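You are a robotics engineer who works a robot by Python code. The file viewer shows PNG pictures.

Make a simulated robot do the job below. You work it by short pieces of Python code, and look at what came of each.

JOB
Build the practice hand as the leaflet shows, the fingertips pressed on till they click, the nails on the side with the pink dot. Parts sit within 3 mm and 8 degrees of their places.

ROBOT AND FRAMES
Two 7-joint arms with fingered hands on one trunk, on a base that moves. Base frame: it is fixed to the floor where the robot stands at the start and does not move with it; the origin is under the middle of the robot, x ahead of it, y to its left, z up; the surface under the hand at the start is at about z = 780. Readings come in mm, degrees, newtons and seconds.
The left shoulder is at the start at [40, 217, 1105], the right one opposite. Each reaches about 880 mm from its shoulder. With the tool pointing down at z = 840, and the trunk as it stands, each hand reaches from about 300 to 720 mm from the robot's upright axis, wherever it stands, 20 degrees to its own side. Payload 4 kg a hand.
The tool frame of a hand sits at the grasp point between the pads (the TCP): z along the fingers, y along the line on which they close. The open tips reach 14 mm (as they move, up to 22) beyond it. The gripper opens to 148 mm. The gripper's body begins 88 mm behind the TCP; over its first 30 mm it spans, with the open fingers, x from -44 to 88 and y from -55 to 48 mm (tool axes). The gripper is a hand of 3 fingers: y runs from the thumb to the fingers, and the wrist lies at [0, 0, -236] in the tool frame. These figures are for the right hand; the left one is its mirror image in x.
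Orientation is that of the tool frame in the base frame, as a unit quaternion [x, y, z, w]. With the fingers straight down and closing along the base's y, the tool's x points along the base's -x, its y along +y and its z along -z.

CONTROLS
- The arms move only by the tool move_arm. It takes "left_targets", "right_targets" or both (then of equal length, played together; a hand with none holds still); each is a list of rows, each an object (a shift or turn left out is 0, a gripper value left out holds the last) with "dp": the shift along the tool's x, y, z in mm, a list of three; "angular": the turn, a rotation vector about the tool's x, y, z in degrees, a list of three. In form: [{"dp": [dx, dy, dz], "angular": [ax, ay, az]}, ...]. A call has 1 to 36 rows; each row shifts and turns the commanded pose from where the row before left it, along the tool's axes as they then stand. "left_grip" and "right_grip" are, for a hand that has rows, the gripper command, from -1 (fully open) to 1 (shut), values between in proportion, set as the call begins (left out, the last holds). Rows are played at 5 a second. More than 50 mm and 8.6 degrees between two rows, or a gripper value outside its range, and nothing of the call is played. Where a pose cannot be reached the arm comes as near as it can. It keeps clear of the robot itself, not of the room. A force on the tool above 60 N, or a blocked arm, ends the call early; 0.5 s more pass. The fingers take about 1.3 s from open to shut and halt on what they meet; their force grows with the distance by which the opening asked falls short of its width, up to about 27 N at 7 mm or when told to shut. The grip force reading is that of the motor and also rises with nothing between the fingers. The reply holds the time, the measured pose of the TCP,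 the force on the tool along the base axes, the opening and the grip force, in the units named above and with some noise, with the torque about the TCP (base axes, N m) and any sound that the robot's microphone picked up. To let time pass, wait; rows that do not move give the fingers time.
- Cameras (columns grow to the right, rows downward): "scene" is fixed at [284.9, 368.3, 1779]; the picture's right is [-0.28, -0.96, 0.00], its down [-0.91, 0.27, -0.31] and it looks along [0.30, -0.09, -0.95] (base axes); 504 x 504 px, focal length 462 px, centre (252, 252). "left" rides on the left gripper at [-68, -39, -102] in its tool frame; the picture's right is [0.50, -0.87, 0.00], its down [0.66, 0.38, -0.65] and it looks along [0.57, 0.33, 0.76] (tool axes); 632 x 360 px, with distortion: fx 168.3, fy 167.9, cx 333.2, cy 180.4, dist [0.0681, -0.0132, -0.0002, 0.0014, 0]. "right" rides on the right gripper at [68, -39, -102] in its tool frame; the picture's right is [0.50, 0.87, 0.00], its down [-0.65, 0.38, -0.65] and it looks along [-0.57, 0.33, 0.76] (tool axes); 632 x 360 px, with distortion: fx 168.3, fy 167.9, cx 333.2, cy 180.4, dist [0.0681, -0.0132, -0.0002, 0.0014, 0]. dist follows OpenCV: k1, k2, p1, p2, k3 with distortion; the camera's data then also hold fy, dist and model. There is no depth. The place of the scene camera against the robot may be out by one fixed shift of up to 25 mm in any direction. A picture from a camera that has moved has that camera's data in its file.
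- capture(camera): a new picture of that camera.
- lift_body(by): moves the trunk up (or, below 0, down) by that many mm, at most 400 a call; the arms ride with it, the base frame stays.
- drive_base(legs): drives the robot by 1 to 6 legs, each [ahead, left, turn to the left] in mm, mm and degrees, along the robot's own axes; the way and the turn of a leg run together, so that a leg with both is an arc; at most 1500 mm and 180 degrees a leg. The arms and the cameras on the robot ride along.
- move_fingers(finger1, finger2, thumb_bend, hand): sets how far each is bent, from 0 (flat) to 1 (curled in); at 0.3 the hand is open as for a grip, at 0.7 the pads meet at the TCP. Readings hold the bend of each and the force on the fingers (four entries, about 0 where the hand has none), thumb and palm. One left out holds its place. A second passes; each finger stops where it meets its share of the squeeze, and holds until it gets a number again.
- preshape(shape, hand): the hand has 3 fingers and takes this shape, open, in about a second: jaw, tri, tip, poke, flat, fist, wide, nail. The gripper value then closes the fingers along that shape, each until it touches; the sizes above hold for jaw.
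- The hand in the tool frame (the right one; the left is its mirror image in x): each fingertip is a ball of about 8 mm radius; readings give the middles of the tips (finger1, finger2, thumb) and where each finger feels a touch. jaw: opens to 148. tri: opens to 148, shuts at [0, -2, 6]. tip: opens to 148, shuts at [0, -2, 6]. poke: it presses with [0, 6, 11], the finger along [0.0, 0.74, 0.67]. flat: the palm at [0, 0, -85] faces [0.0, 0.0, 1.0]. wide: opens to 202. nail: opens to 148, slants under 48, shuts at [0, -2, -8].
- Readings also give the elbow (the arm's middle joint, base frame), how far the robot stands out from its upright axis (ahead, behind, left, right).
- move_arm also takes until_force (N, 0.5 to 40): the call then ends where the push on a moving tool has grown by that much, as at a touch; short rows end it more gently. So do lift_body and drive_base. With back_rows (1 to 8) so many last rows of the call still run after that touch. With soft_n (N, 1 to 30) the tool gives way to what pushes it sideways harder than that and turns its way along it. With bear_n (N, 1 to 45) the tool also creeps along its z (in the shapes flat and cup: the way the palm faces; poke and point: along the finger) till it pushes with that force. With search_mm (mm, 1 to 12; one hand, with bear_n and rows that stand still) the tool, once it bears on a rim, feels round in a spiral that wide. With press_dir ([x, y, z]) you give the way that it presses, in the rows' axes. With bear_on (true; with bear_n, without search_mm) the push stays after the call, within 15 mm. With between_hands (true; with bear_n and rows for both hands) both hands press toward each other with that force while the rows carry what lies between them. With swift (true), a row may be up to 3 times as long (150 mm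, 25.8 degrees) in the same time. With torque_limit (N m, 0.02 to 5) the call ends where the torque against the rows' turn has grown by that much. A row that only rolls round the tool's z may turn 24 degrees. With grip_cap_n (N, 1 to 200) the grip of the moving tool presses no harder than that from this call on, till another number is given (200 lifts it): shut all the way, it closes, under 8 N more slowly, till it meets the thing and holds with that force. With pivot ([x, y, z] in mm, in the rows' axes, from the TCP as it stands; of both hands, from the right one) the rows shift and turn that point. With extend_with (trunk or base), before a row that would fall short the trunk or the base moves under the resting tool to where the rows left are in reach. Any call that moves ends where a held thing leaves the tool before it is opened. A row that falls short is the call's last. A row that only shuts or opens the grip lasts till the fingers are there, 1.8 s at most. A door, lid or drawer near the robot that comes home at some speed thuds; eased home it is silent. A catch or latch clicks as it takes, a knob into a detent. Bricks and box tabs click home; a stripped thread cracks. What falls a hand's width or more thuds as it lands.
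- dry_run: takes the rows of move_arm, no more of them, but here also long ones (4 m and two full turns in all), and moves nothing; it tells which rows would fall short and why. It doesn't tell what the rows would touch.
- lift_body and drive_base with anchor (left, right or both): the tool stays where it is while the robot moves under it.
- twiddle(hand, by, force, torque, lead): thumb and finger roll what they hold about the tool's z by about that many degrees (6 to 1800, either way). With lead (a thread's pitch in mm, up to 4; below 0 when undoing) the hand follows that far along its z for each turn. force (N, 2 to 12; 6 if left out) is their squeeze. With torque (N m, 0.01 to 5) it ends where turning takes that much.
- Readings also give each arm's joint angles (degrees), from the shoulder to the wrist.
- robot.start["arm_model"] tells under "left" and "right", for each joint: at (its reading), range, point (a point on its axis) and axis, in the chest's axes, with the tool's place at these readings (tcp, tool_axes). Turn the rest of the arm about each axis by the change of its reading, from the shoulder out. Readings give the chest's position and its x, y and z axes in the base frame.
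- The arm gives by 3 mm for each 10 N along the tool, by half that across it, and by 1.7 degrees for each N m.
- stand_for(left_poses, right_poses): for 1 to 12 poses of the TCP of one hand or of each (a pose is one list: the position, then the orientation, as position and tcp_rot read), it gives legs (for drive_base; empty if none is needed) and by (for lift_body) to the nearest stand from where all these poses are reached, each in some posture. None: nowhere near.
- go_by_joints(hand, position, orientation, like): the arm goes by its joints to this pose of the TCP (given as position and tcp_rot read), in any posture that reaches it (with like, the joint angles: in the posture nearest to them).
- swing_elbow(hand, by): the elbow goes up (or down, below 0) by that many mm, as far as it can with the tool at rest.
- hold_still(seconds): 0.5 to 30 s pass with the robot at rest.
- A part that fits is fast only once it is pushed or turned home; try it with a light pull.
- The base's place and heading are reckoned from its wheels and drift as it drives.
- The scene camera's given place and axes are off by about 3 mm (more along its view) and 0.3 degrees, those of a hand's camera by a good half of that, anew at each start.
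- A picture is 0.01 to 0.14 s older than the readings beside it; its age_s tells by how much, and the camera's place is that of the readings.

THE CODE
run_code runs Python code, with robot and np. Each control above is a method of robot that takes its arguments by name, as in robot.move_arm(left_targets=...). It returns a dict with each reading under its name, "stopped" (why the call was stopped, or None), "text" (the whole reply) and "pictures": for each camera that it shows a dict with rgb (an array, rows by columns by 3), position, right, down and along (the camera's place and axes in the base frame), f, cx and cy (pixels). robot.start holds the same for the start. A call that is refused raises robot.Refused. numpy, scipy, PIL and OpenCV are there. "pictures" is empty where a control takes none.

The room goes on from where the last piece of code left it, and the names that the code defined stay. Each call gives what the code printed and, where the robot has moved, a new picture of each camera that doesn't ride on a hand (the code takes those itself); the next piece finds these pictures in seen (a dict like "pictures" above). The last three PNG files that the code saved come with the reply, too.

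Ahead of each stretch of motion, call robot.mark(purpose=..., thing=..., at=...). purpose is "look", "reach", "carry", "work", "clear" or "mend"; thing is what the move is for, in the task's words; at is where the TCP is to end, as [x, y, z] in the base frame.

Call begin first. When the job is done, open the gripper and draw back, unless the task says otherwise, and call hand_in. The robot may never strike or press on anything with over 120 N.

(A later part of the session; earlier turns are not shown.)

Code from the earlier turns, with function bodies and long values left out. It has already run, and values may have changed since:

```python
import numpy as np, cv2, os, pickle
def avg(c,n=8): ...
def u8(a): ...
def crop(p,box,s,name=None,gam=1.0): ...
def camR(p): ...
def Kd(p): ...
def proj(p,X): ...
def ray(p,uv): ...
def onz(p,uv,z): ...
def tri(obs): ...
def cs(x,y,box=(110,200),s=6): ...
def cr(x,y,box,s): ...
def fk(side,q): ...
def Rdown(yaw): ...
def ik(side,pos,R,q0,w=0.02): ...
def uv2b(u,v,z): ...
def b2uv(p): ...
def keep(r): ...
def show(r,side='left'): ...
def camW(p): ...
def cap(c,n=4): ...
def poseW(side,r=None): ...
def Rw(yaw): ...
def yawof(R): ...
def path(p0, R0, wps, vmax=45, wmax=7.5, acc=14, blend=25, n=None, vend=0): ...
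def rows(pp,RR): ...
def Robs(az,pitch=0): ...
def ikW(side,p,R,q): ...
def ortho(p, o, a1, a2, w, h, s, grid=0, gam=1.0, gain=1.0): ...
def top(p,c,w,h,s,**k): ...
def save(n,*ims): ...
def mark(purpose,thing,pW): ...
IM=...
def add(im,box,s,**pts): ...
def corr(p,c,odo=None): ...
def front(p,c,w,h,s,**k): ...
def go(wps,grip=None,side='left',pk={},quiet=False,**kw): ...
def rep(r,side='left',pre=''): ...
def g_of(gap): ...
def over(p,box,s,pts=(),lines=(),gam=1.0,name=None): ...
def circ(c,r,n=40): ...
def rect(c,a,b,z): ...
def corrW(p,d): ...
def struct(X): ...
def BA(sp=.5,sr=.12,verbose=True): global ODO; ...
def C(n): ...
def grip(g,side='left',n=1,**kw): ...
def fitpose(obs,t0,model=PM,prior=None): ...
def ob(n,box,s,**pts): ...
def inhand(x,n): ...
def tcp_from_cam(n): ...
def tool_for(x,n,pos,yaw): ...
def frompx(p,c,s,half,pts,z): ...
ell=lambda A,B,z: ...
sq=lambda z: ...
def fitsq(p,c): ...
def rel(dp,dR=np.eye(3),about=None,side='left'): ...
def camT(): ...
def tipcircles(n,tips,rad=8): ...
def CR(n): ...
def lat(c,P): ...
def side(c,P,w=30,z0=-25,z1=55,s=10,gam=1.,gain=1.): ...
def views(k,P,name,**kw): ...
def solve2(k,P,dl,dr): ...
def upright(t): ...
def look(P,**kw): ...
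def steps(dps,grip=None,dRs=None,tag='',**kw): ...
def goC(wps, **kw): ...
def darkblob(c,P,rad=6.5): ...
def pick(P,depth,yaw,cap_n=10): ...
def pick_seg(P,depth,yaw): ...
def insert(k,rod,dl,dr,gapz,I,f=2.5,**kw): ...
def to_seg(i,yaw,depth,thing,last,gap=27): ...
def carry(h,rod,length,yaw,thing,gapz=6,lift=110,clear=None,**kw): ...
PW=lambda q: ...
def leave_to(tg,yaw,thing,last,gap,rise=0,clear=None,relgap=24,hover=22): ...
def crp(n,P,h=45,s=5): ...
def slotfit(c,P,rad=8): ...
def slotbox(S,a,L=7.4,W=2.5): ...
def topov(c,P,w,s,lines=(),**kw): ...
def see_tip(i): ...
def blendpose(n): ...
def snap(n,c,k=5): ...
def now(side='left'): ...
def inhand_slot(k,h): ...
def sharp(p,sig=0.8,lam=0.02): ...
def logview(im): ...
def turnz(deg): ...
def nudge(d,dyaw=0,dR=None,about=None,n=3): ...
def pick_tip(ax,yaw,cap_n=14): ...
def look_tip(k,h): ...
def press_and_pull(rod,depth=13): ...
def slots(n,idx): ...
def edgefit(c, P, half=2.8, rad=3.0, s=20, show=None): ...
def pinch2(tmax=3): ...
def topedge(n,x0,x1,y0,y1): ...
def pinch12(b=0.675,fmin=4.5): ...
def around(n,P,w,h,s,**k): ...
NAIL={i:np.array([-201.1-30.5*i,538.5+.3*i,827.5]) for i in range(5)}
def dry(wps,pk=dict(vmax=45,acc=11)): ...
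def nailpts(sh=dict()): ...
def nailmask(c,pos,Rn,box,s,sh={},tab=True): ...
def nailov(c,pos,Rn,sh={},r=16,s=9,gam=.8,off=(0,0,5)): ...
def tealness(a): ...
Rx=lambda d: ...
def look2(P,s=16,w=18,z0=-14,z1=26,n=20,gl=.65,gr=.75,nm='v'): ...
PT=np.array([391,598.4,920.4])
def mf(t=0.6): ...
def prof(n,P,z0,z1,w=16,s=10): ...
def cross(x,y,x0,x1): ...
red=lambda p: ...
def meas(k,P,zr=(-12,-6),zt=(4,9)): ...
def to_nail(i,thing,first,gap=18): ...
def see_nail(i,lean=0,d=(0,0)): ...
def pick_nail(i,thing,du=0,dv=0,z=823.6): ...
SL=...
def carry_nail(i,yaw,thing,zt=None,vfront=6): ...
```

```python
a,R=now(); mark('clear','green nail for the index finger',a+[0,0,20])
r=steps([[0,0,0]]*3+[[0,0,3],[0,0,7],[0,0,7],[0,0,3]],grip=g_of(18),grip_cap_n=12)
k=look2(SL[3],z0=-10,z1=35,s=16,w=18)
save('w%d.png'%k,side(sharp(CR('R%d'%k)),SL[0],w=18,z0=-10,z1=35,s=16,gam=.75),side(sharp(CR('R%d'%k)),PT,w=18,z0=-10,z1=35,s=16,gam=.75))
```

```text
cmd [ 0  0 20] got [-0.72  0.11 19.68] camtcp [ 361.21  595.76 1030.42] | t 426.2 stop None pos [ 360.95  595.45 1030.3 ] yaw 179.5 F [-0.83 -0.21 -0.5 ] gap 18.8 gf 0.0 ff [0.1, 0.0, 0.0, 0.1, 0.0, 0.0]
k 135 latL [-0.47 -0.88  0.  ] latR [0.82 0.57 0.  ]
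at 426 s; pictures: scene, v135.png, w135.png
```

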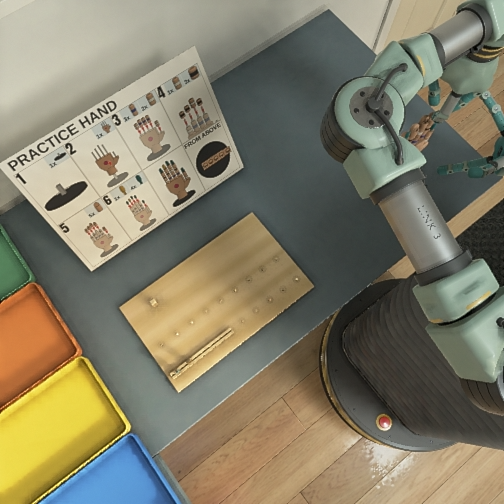

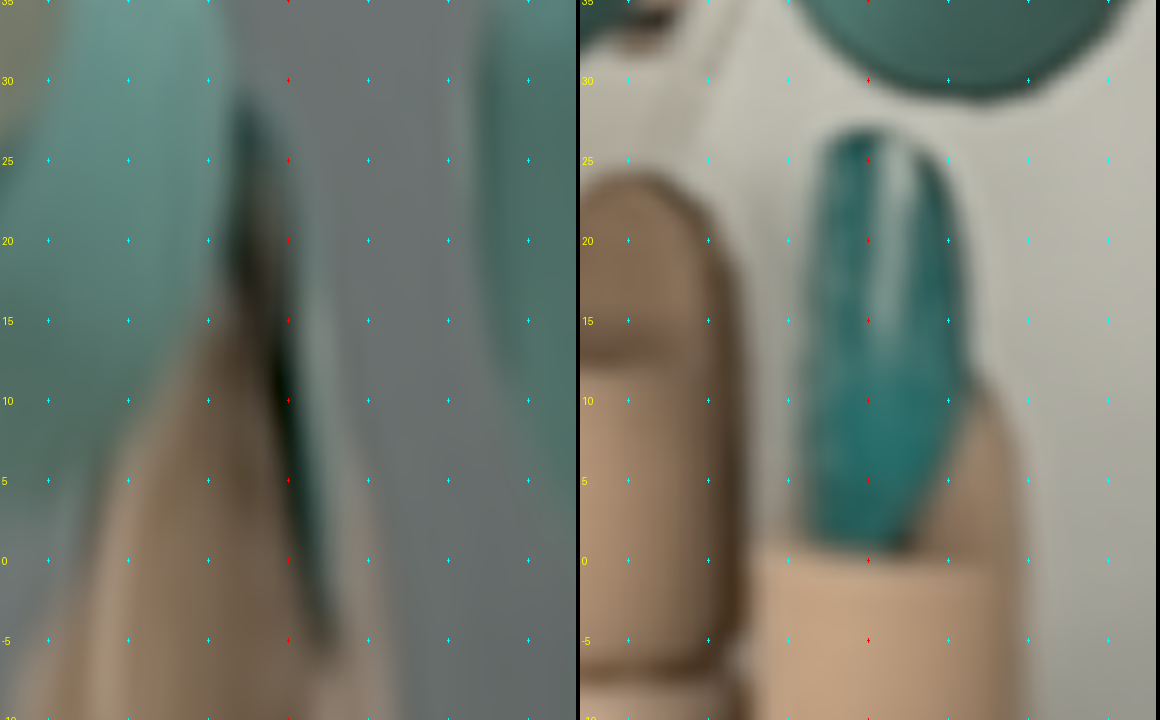

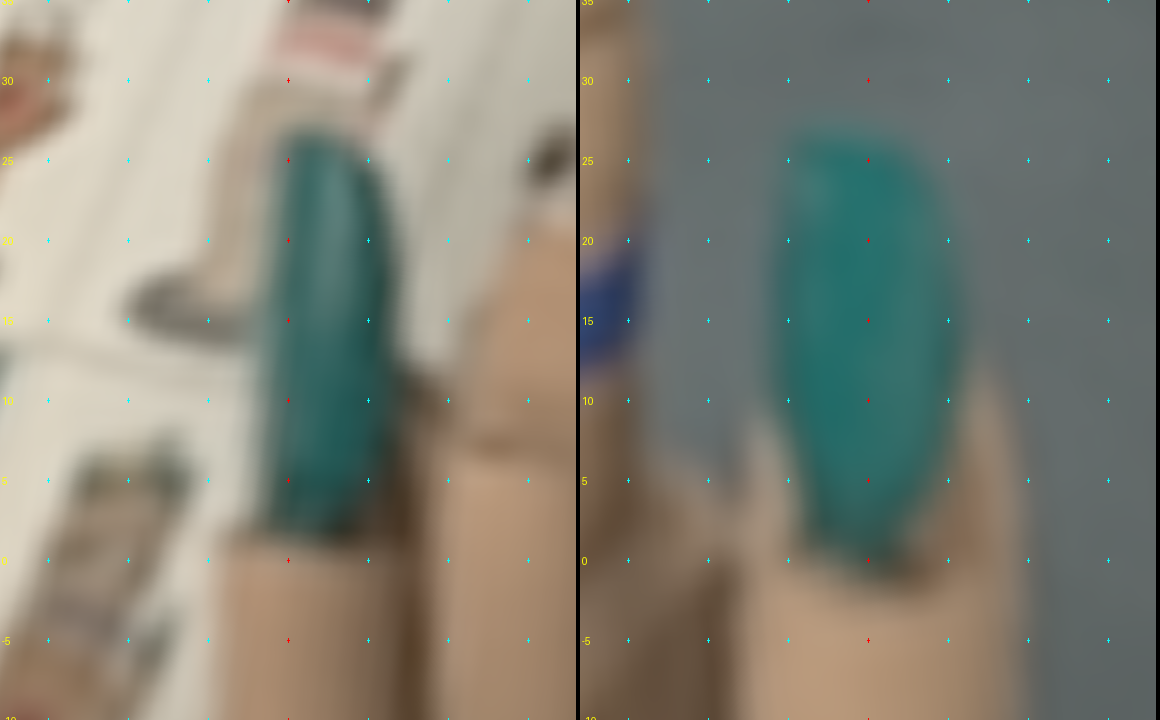

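```python
mark('work','green nail for the index finger',[362.2,597.5,1020])
r=steps([[.2,.4,0],[.3,.6,0],[.3,.6,0],[.2,.4,-1]]+[[0,0,-1.5]]*3+[[0,0,-1]]*9,grip=1,grip_cap_n=25,until_force=4); print(r['left_fingertips'])
k=look2(SL[3],z0=-10,z1=35,s=16,w=18)
```

```text
cmd [  1.    2.  -14.5] got [ 1.49  2.5  -6.33] camtcp [ 362.7   598.26 1024.09] | t 430.1 stop stopped in row 14 (left hand): the force on the tool changed by as much as was asked; the commanded pose now lies on the row's line, as far along as the tool got pos [ 362.84  598.35 1023.9 ] yaw 179.5 F [ 0.36 -1.54  1.9 ] gap 0.1 gf 5.0 ff [0.0, 0.0, 0.0, 0.0, 0.1, 0.1]
    >> stopped in row 14 (left hand): the force on the tool changed by as much as was asked; the commanded pose now lies on the row's line, as far along as the tool got
[[-6.1, 2.7, 5.8], [6.3, 3.1, 5.3], [0.6, -5.0, 5.4]]
k 136 latL [-0.5  -0.87  0.  ] latR [0.82 0.57 0.  ]
at 430 s; pictures: scene, v136.png
```

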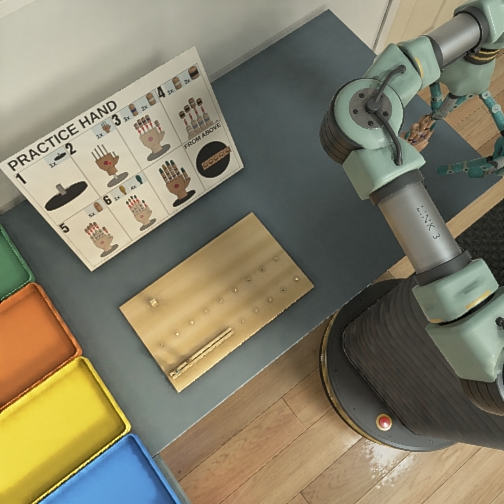

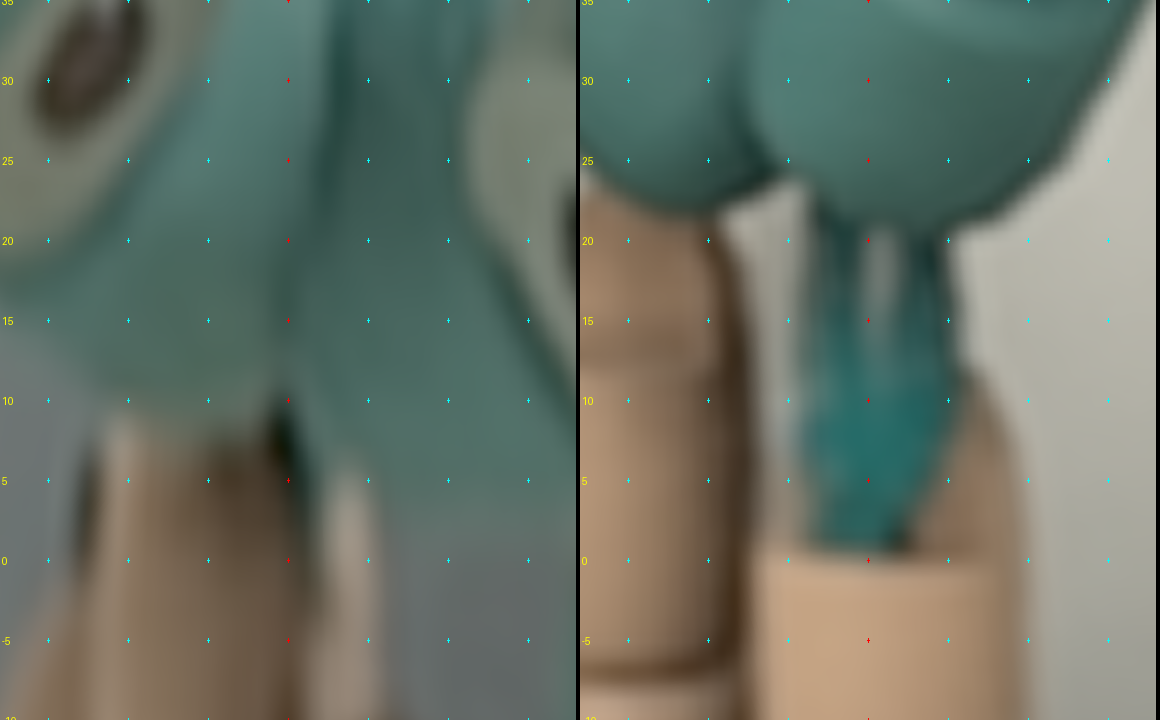

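```python
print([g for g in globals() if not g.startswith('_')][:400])
import os; print(sorted([f for f in os.listdir('.') if f.endswith('.png')],key=os.path.getmtime)[:60])
print([n for n in IM][:40])
```

```text
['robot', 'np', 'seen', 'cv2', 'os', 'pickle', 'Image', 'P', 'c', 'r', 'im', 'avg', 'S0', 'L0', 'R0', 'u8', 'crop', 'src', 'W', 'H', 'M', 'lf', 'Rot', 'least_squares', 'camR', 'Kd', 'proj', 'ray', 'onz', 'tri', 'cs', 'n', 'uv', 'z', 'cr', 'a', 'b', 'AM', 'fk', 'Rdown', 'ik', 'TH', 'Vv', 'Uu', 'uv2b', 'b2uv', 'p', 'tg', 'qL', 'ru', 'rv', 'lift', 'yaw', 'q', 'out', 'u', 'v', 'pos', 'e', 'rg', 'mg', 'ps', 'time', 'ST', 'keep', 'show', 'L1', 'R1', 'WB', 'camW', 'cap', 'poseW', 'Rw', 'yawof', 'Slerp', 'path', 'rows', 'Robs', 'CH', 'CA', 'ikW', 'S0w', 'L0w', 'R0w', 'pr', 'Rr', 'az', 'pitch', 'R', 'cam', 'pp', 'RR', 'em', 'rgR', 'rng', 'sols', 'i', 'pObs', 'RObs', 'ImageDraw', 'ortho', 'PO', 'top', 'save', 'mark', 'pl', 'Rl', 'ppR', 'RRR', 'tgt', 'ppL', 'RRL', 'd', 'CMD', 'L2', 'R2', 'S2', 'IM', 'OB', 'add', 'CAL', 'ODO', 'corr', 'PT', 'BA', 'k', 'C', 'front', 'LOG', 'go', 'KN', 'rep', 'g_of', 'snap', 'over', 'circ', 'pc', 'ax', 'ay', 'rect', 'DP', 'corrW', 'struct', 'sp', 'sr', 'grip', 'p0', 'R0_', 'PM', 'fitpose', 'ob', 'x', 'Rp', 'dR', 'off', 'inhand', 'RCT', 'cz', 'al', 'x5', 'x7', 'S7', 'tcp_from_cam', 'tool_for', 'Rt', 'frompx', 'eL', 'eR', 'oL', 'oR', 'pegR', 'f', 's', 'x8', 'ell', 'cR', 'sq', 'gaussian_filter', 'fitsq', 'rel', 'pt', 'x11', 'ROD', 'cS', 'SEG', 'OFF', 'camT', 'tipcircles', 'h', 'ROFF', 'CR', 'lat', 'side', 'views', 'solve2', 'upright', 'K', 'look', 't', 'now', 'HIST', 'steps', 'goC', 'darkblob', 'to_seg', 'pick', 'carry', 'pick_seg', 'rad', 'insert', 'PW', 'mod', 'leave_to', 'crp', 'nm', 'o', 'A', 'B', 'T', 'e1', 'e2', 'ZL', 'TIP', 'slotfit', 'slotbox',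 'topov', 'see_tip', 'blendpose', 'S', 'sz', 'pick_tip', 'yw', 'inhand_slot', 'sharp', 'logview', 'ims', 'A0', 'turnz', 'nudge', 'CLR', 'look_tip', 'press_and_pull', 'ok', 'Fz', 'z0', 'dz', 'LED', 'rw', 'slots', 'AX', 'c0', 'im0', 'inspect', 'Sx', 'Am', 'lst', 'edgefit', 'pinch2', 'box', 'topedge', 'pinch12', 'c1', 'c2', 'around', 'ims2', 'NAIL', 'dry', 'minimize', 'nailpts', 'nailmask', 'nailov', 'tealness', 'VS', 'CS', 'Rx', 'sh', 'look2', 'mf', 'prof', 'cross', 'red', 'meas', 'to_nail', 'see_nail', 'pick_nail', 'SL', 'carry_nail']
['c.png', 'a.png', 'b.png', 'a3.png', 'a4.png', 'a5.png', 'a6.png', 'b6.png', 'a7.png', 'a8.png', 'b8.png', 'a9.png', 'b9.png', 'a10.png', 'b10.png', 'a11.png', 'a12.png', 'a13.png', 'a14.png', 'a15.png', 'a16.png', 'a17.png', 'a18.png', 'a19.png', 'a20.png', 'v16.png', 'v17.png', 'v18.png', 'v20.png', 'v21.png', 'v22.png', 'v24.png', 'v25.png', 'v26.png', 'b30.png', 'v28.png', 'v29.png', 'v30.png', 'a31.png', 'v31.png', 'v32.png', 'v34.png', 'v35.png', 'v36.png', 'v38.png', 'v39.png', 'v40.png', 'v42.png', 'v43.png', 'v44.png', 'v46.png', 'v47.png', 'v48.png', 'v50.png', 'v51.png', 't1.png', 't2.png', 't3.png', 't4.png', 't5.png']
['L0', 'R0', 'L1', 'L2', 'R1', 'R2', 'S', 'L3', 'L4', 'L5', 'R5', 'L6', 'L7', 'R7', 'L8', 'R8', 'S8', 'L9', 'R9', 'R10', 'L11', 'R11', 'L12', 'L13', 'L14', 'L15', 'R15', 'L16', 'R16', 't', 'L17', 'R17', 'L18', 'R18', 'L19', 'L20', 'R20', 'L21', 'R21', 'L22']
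at 430 s; pictures: none, as the robot has not moved
```

```python
cS=C('S1'); bl=onz(cS,np.array([[92,270.],[245,165.]]),781); print(bl)
P7=onz(cS,np.array([[178,183.]]),840)[0]; print(P7)
cand=[]
for n in IM:
    if n[0] in 'LR' and n[1:].isdigit():
        c=C(n); d=P7-np.array(c['position']); al=d@np.array(c['along'])/np.linalg.norm(d); uv=proj(c,[P7])[0]
        if al>.35 and 30<uv[0]<600 and 30<uv[1]<330:
            J=np.linalg.norm(proj(c,[P7+[0,4,10]])[0]-uv)/10.8; cand.append((-J,n,uv.round(),np.linalg.norm(d).round()))
cand.sort(key=lambda t:t[0]); print(cand[:8])
save('lf1.png',*[around(n,P7,70,70,4,gam=.8) for _,n,_,_ in cand[:2]])
```

```text
[[-349.01  837.    781.  ]
 [  76.6   833.73  781.  ]]
[-86.55 864.   840.  ]
[(np.float64(-1.524522353818692), 'L12', array([591., 218.]), np.float64(319.0)), (np.float64(-1.2363710723183279), 'L5', array([540., 190.]), np.float64(339.0)), (np.float64(-1.2237777494118447), 'L4', array([538., 190.]), np.float64(340.0)), (np.float64(-1.2123220071968004), 'L3', array([538., 190.]), np.float64(341.0)), (np.float64(-1.0722913662619897), 'L53', array([488., 312.]), np.float64(397.0)), (np.float64(-1.0071305663355234), 'L33', array([452., 309.]), np.float64(378.0)), (np.float64(-1.0050180498392898), 'L19', array([453., 288.]), np.float64(334.0)), (np.float64(-0.942555687373129), 'L7', array([507., 167.]), np.float64(360.0))]
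at 430 s; pictures: lf1.png
```

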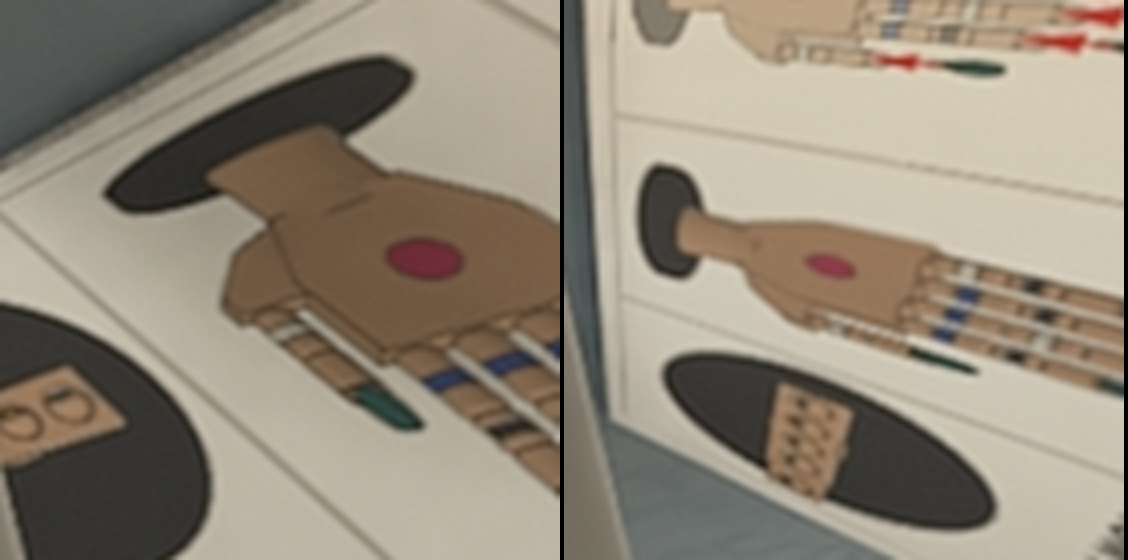

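```python
up=np.array([0,np.sin(np.radians(15)),np.cos(np.radians(15))]); o=np.array([-85,835.,781])+up*95
ims=[ortho(sharp(C(n)),o,(1,0,0),up,60,90,5,gam=.8) for n in ('L5','L19')]
save('lf2.png',*ims)
```

```text
at 430 s; pictures: lf2.png
```

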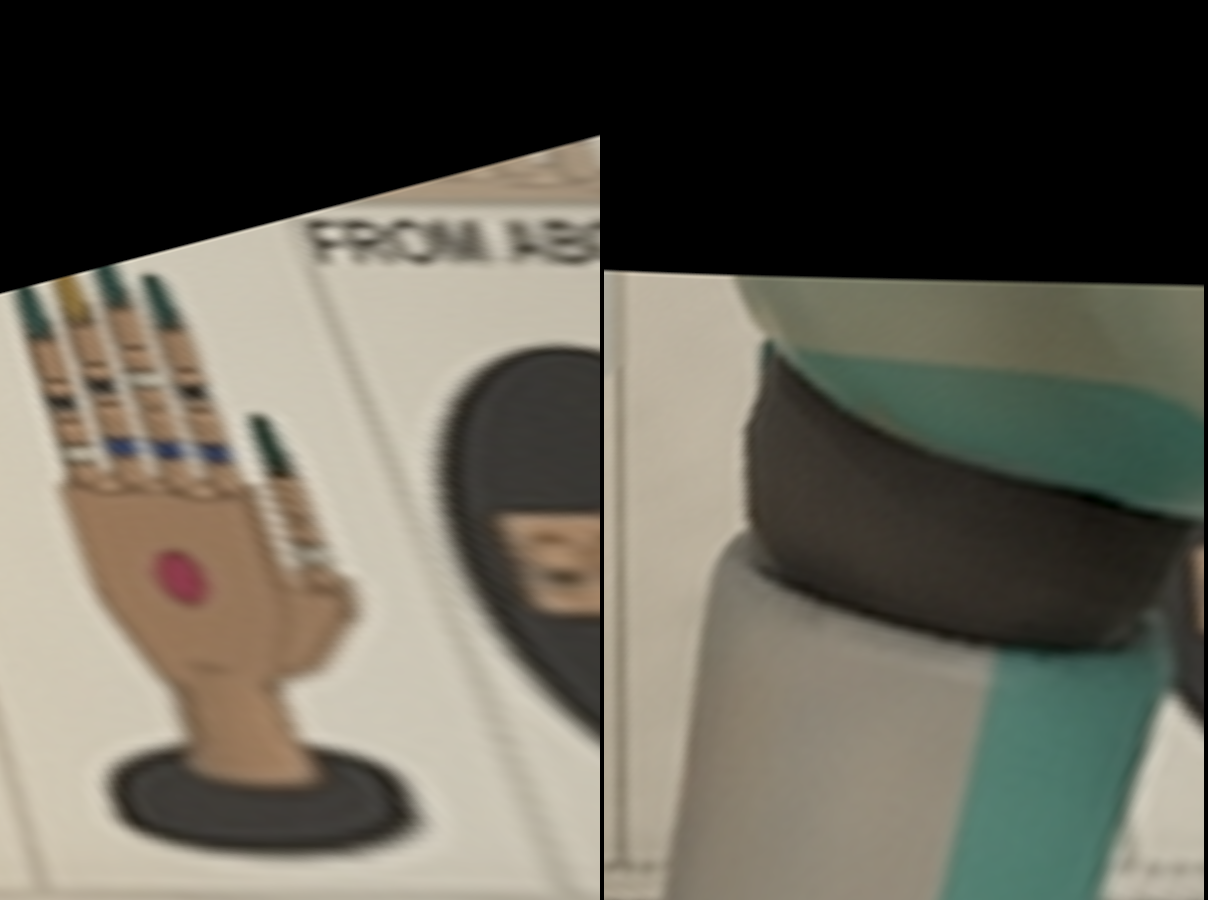

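```python
def to_nail(i,thing,first,gap=18):
    tg=NAIL[i]+[0,0,1.0]; mark('reach',thing,tg)
    r=goC(first+[(tg+[0,0,100],Rw(179.5),70),(tg+[0,-1.5,20],None)],grip=g_of(gap),grip_cap_n=12,pk=dict(vmax=45,acc=10),still=1)
    return see_nail(i)
a,R=now(); mark('clear','green nail for the index finger',a+[0,0,25])
k=to_nail(3,'gold nail for the ring finger',[(np.array([a[0],a[1]-1,1056]),R,18),(np.array([200,585,1054]),None,90)],gap=22)
```

```text
camtcp [-293.6  538.2  842.3] err [-1.   0.3 -1.9] tilt [0.09 0.  ] | t 435.4 stop None pos [-293.9   538.48  842.4 ] yaw 179.4 F [ 0.41 -0.05  0.7 ] gap 23.0 gf 0.1 ff [0.1, 0.0, 0.0, 0.0, 0.0, 0.0]
at 435 s; pictures: scene, a137.png
```

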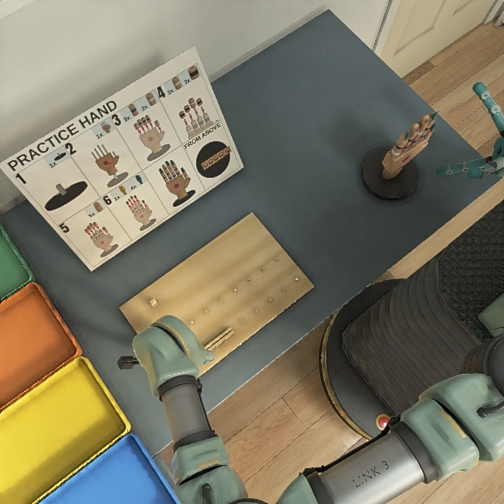

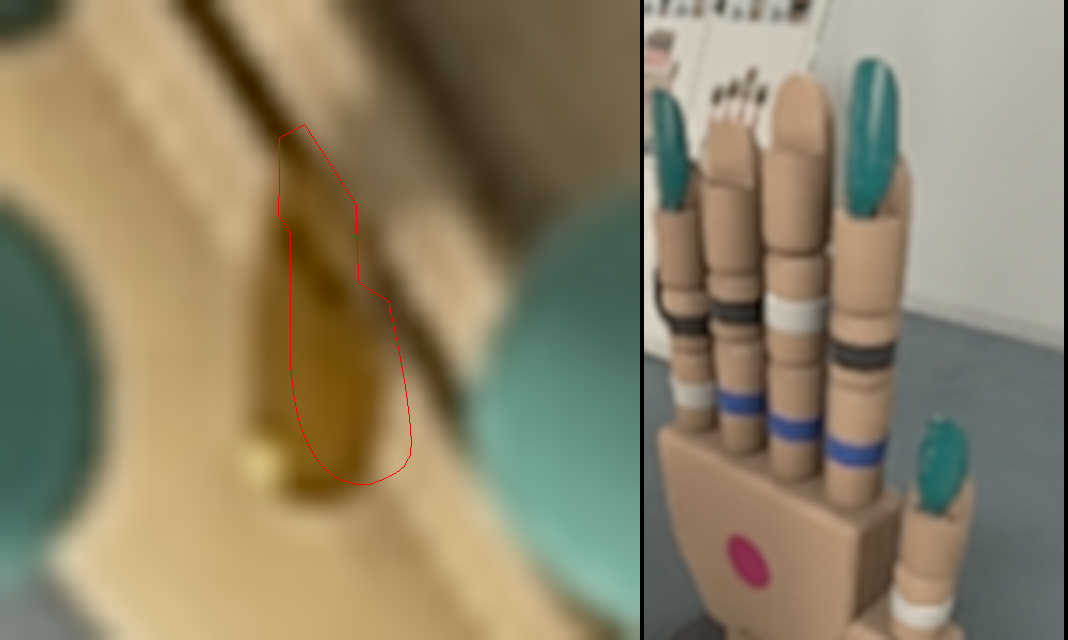

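```python
r=pick_nail(3,'gold nail for the ring finger',du=0,dv=-.2,z=824.2)
```

```text
camtcp [-293.44  537.58  824.84] err [-0.84 -0.02  0.64] tilt [0.21 0.02] | t 436.8 stop None pos [-293.43  537.76  824.3 ] yaw 179.4 F [ 0.21 -0.3   0.2 ] gap 25.1 gf 0.1 ff [0.0, 0.0, 0.1, 0.0, 0.0, 0.1]
cmd [0 0 0] got [-0.1  -0.05 -0.02] camtcp [-293.54  537.54  824.82] | t 438.7 stop None pos [-293.56  537.7   824.3 ] yaw 179.4 F [-0.13  0.48  0.7 ] gap 2.3 gf 7.5 ff [5.3, 5.5, 0.1, 0.1, 7.5, 0.0]
    >> left_mean force: [0.04, -0.01, 0.21]
    >> left_touch: [[-2.7, -0.9, 4.8], [4.5, 0.0, 5.5], [0.1, -2.9, 6.9]]
    >> right_mean force: [0.15, 0.0, 0.09]
[[-6.4, 4.7, 5.3], [6.1, 3.6, 6.0], [-0.5, -8.2, 6.1]]
at 439 s; pictures: scene, a138.png
```

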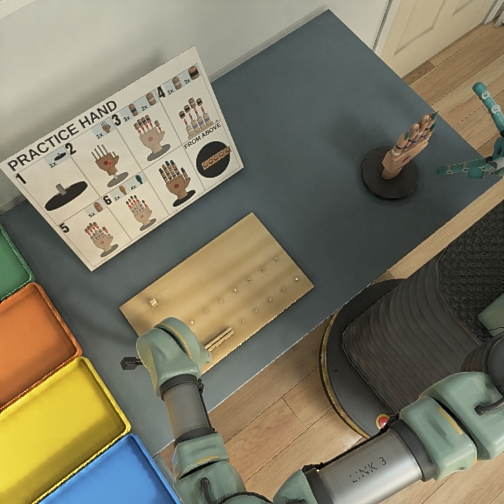

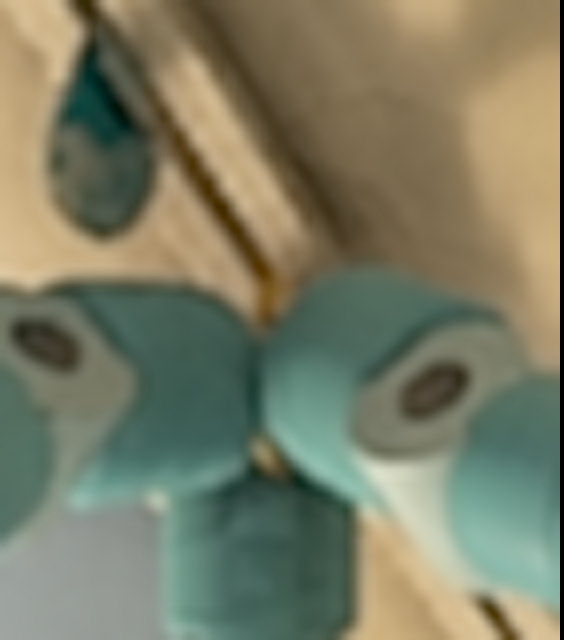

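```python
k=carry_nail(1,178,'gold nail for the ring finger',zt=1062)
```

```text
camtcp [ 319.19  597.55 1032.63] err [ 0.89  0.85 -1.57] tilt [-0.2  -0.07] | t 444.6 stop None pos [ 319.06  597.97 1032.  ] yaw 178.0 F [ 0.06 -0.67  0.4 ] gap 3.0 gf 8.1 ff [4.1, 5.6, 0.0, 0.0, 8.8, 0.1]
    >> left_touch: [[-4.0, -0.8, 5.3], [3.8, -2.4, 6.3], [0.0, -4.3, 6.4]]
[[-6.9, 3.9, 5.2], [7.0, 3.7, 5.0], [0.0, -9.0, 6.0]]
k 139 latL [-0.52 -0.85  0.  ] latR [0.7  0.71 0.  ]
at 445 s; pictures: scene, v139.png
```

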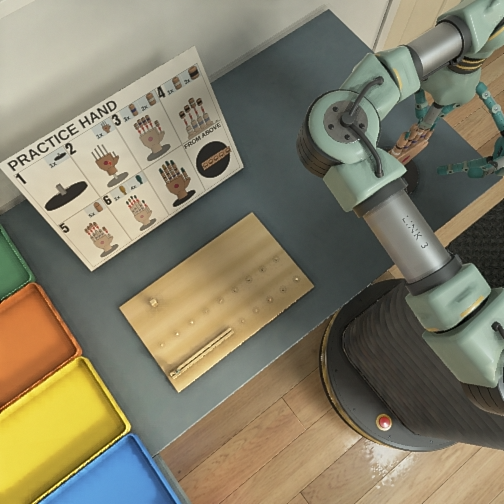

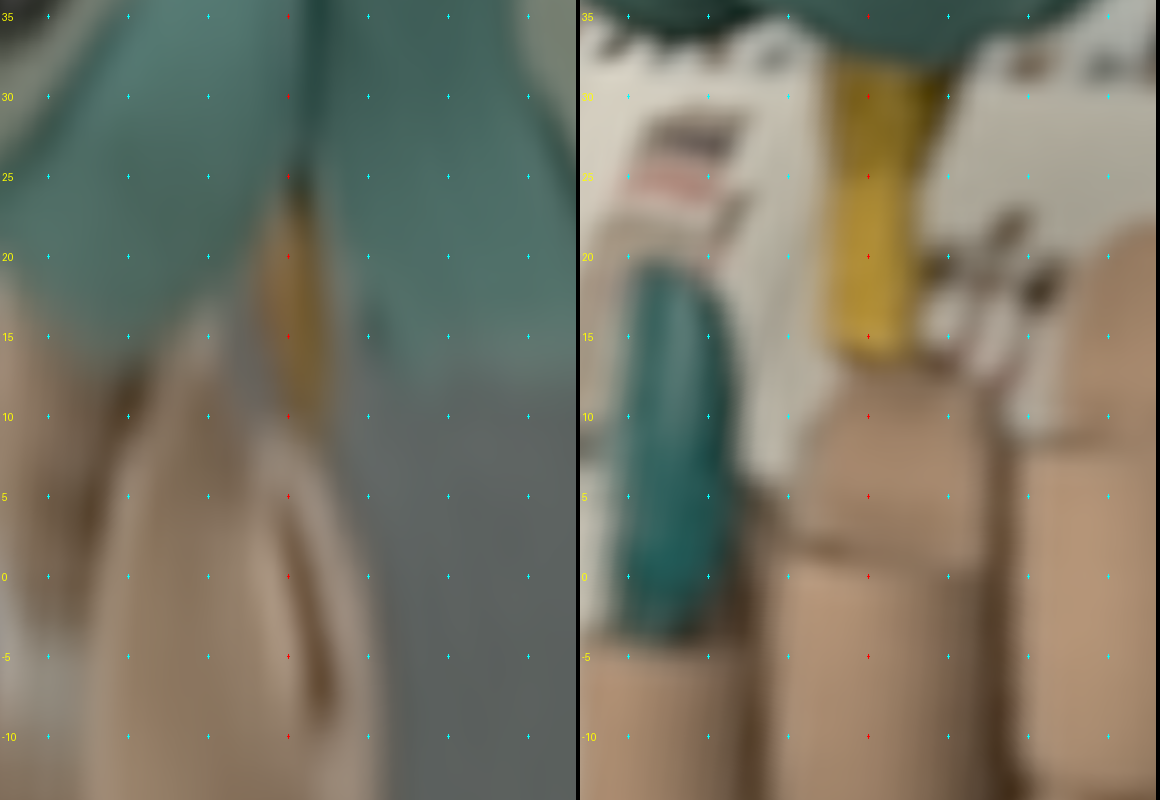

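```python
mark('carry','gold nail for the ring finger',now()[0]+[-2,1,-8.3])
r=steps([[-.6,.1,-2.5],[-.6,.3,-3],[-.5,.4,-2],[-.1,.1,-.7],[0,0,0]],until_force=2.5)
k=look2(SL[1],z0=-14,z1=26,s=20,w=15)
```

```text
cmd [-1.8  0.9 -8.2] got [-1.78  0.14 -8.34] camtcp [ 317.4   597.69 1024.29] | t 445.8 stop None pos [ 317.57  598.02 1023.2 ] yaw 178.0 F [0.63 0.5  0.3 ] gap 3.0 gf 7.3 ff [4.2, 5.6, 0.0, 0.0, 8.9, 0.0]
    >> left_touch: [[-4.3, -1.3, 4.3], [4.5, -2.2, 5.3], [0.2, -4.4, 5.9]]
k 140 latL [-0.51 -0.86  0.  ] latR [0.7  0.71 0.  ]
at 446 s; pictures: scene, v140.png
```

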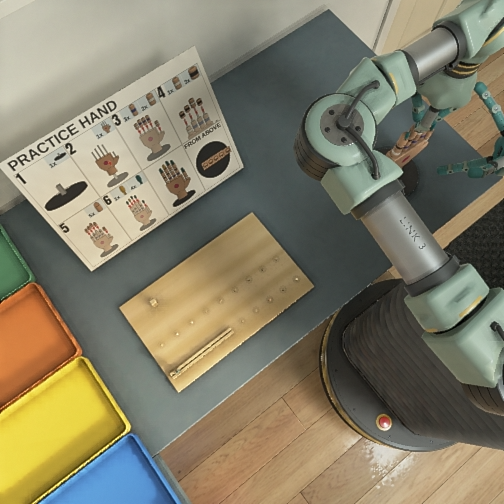

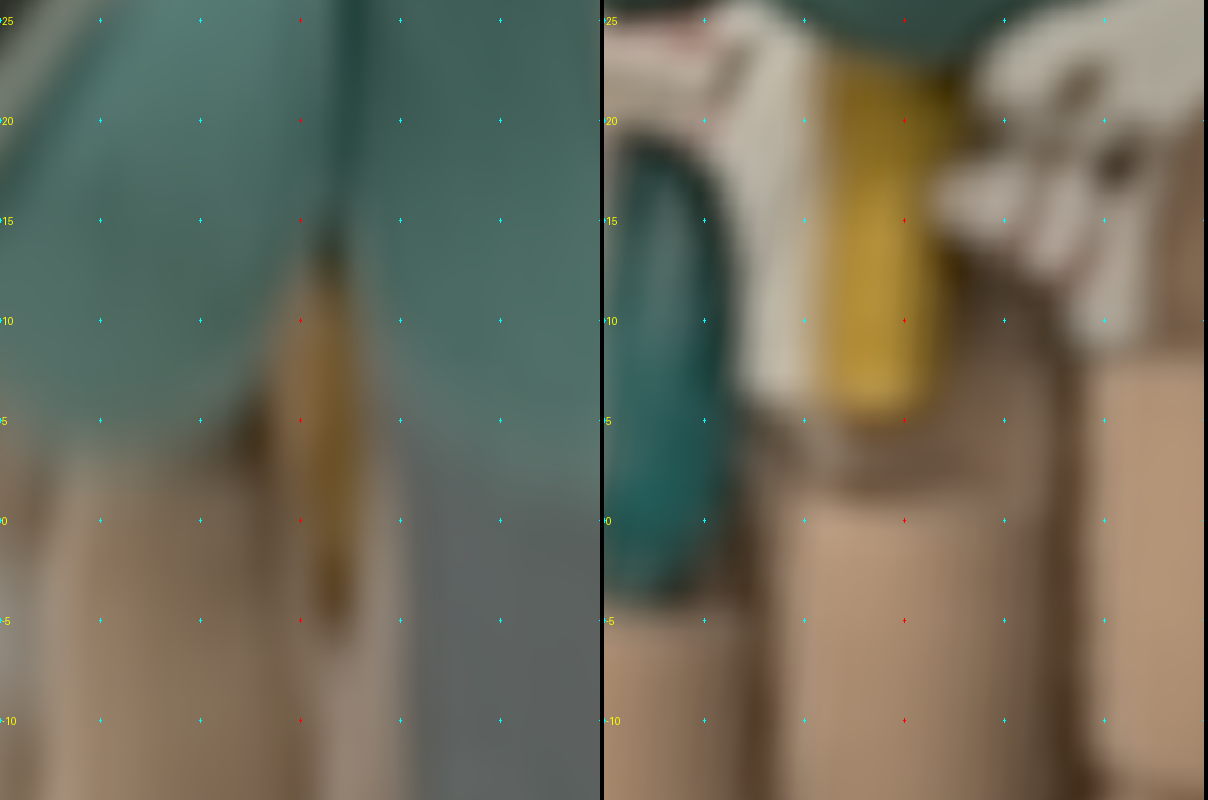

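```python
mark('work','gold nail for the ring finger',now()[0]+[.3,.6,-12.5])
r=steps([[.2,.4,-.8],[.1,.25,-1]]+[[0,0,-1]]*4+[[0,0,-1.5]]*4+[[0,0,-1]]*3+[[0,0,0]],until_force=2.2)
k=look2(SL[1],z0=-14,z1=26,s=20,w=15)
```

```text
cmd [  0.3    0.65 -14.8 ] got [  1.27   0.92 -13.05] camtcp [ 318.67  598.61 1011.24] | t 449.0 stop stopped in row 13 (left hand): the force on the tool changed by as much as was asked; the commanded pose now lies on the row's line, as far along as the tool got pos [ 318.54  597.75 1011.  ] yaw 178.0 F [-0.41  0.05  0.8 ] gap 3.1 gf 8.0 ff [4.3, 5.9, 0.0, 0.0, 9.1, 0.1]
    >> left_touch: [[-3.7, -1.4, 6.1], [4.8, -1.4, 5.5], [-0.1, -3.7, 6.0]]
    >> stopped in row 13 (left hand): the force on the tool changed by as much as was asked; the commanded pose now lies on the row's line, as far along as the tool got
k 141 latL [-0.53 -0.85  0.  ] latR [0.7  0.71 0.  ]
at 449 s; pictures: scene, v141.png
```

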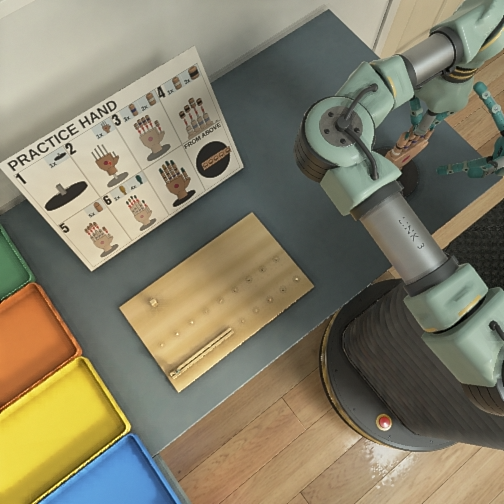

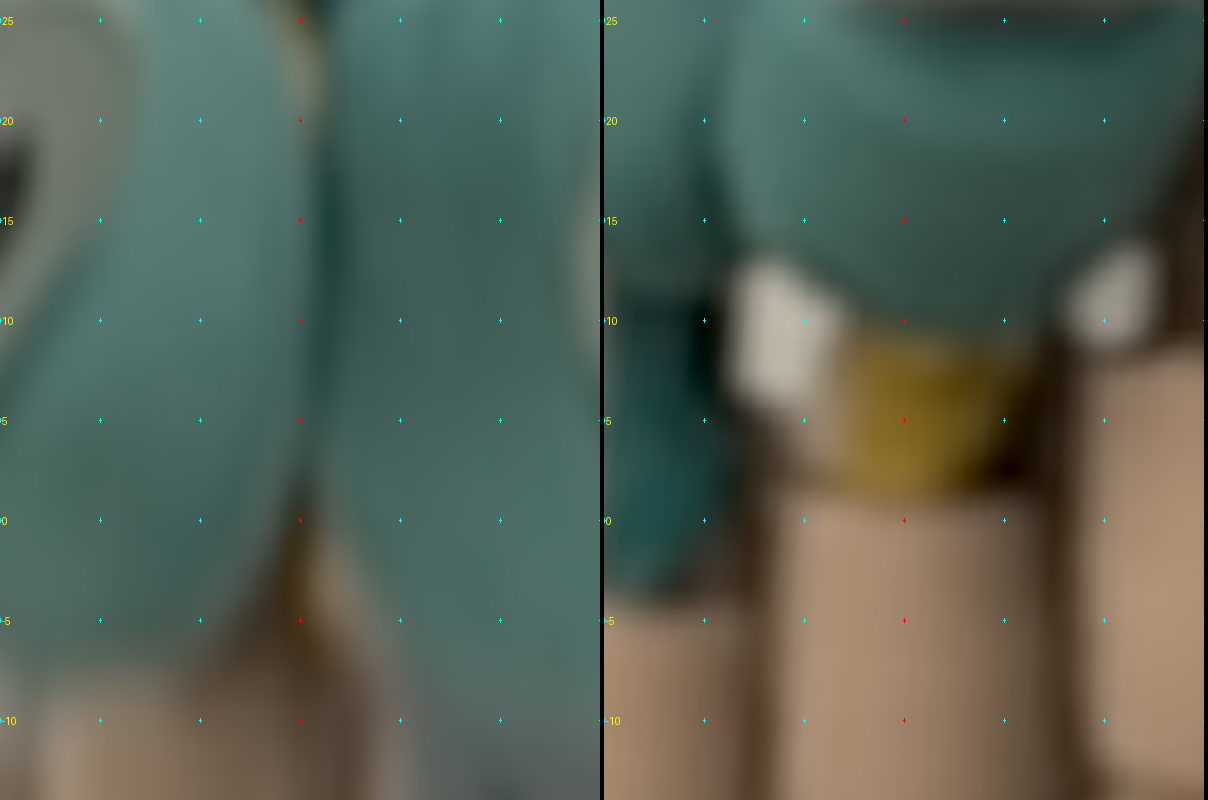

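```python
a,R=now(); mark('clear','gold nail for the ring finger',a+[0,0,35])
r=steps([[0,0,0]]*2,grip=g_of(18),grip_cap_n=12)
a,R=now()
k=to_nail(4,'green nail for the middle finger',[(np.array([a[0],a[1]-.5,1056]),R,18),(np.array([190,585,1054]),None,90)],gap=20)
```

```text
cmd [0 0 0] got [-0.05 -0.2  -0.23] camtcp [ 318.62  598.41 1011.01] | t 450.5 stop None pos [ 318.39  597.38 1010.8 ] yaw 178.0 F [ 0.5  -0.09 -0.1 ] gap 17.3 gf 0.1 ff [0.0, 0.1, 0.0, 0.0, 0.0, 0.1]
    >> left_mean force: [0.05, 0.08, 0.41]
    >> right_mean force: [0.07, 0.09, 0.16]
camtcp [-323.26  535.66  845.16] err [-0.16 -2.54  0.96] tilt [-0.32  0.33] | t 456.1 stop None pos [-322.14  534.99  845.3 ] yaw 179.7 F [-1.03  0.94  0.3 ] gap 20.2 gf 0.1 ff [0.0, 0.0, 0.0, 0.0, 0.1, 0.0]
at 456 s; pictures: scene, a142.png
```

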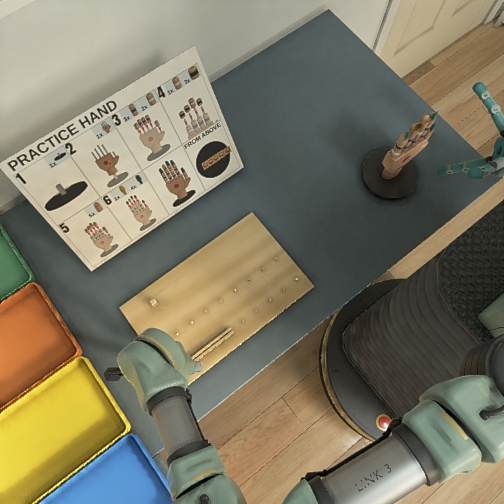

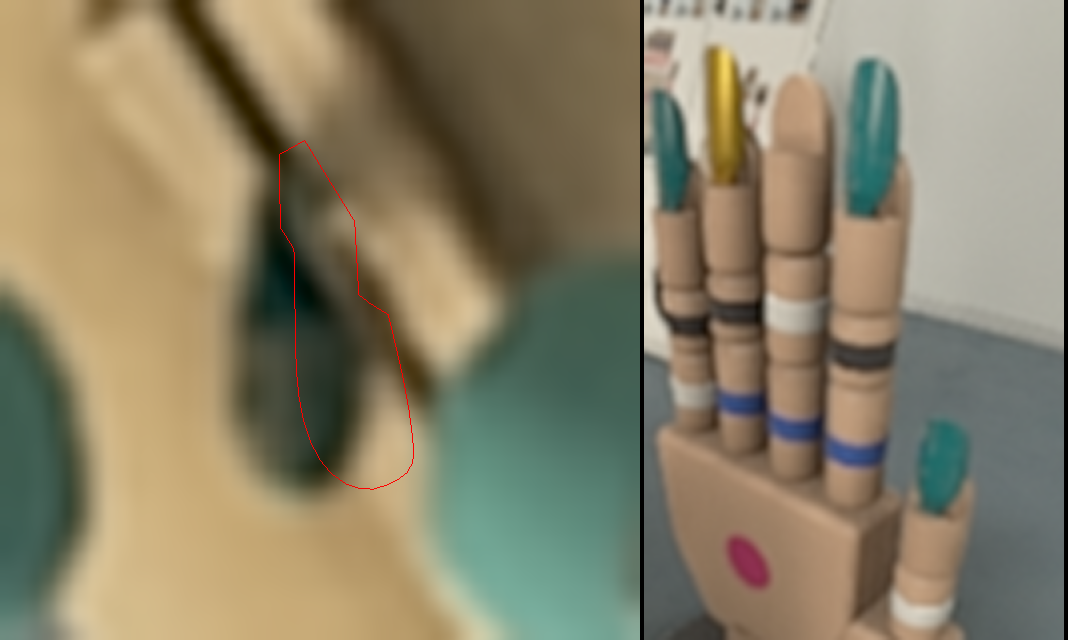

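```python
c=sharp(C('L142')); P=NAIL[4]*[1,1,0]+[0,.7,802]
save('o142.png',*[nailov(c,P+[du,dv,0],Rx(l),dict(H=22.5),r=18,s=11,off=(0,0,8)) for du,dv,l in ((0,-1,-6),(-1.2,-.7,-6),(-2.2,-.5,-4))])
```

```text
at 456 s; pictures: o142.png
```

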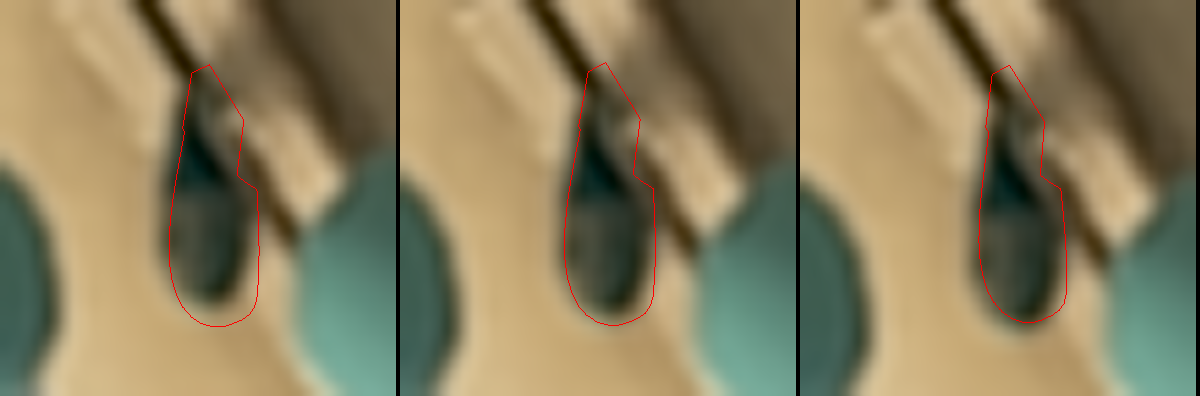

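```python
r=pick_nail(4,'green nail for the middle finger',du=-1.2,dv=-.7,z=824.2)
```

```text
camtcp [-321.51  539.98  824.26] err [2.79 2.58 0.06] tilt [ 0.14 -0.12] | t 457.7 stop None pos [-321.14  539.43  823.6 ] yaw 179.5 F [-0.15 -0.37  0.3 ] gap 24.0 gf 0.0 ff [0.1, 0.1, 0.0, 0.0, 0.1, 0.0]
cmd [-2.23 -2.07 -0.05] got [-5.42 -2.18  0.58] camtcp [-326.93  537.8   824.84] | t 458.9 stop None pos [-326.19  538.09  824.8 ] yaw 179.5 F [0.31 0.52 1.2 ] gap 0.3 gf 6.6 ff [2.1, 1.9, 0.1, 0.0, 2.3, 0.1]
    >> left_touch: [[-2.3, -1.1, 7.3], [5.9, 0.0, 7.8], [1.1, -1.3, 6.6]]
 | t 459.4 stop None pos [-327.17  538.05  823.7 ] yaw 179.5 F [ 0.34 -0.24  0.  ] gap 2.4 gf 5.3 ff [4.3, 4.2, 0.0, 0.0, 4.8, 0.1]
    >> left_mean force: [-0.13, -0.02, 0.18]
    >> left_touch: [[-2.1, 0.0, 5.7], [5.1, 0.8, 5.8], [1.0, -2.8, 5.5]]
    >> right_mean force: [-0.24, 0.01, 0.14]
[[-6.1, 4.2, 5.6], [8.4, 4.7, 4.8], [-0.9, -7.5, 4.9]]
at 459 s; pictures: scene, a143.png
```

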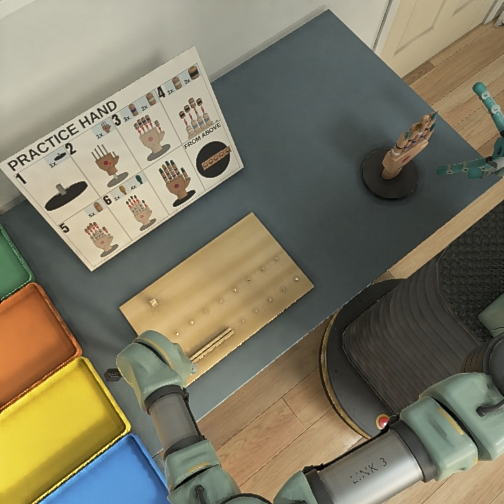

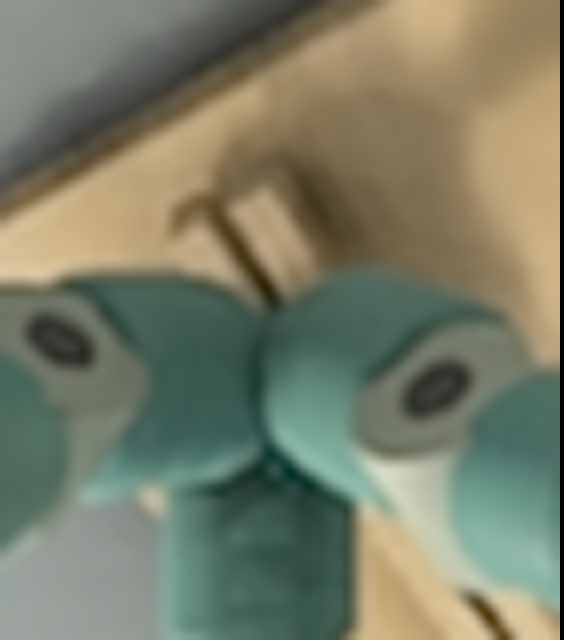

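```python
k=carry_nail(2,179,'green nail for the middle finger',zt=1074)
```

```text
camtcp [ 339.5   594.9  1045.03] err [-0.8  -1.6   1.93] tilt [0.19 0.3 ] | t 465.7 stop None pos [ 340.06  594.54 1044.1 ] yaw 179.0 F [ 0.32 -0.56  0.  ] gap 1.5 gf 5.2 ff [2.3, 4.4, 0.0, 0.0, 5.6, 0.0]
    >> left_touch: [[-1.4, -1.2, 5.4], [5.9, -0.5, 6.9], [2.0, -3.4, 6.4]]
[[-6.4, 2.9, 5.6], [9.1, 3.5, 5.1], [-0.3, -7.2, 4.6]]
k 144 latL [-0.46 -0.89  0.  ] latR [0.76 0.65 0.  ]
at 466 s; pictures: scene, v144.png
```

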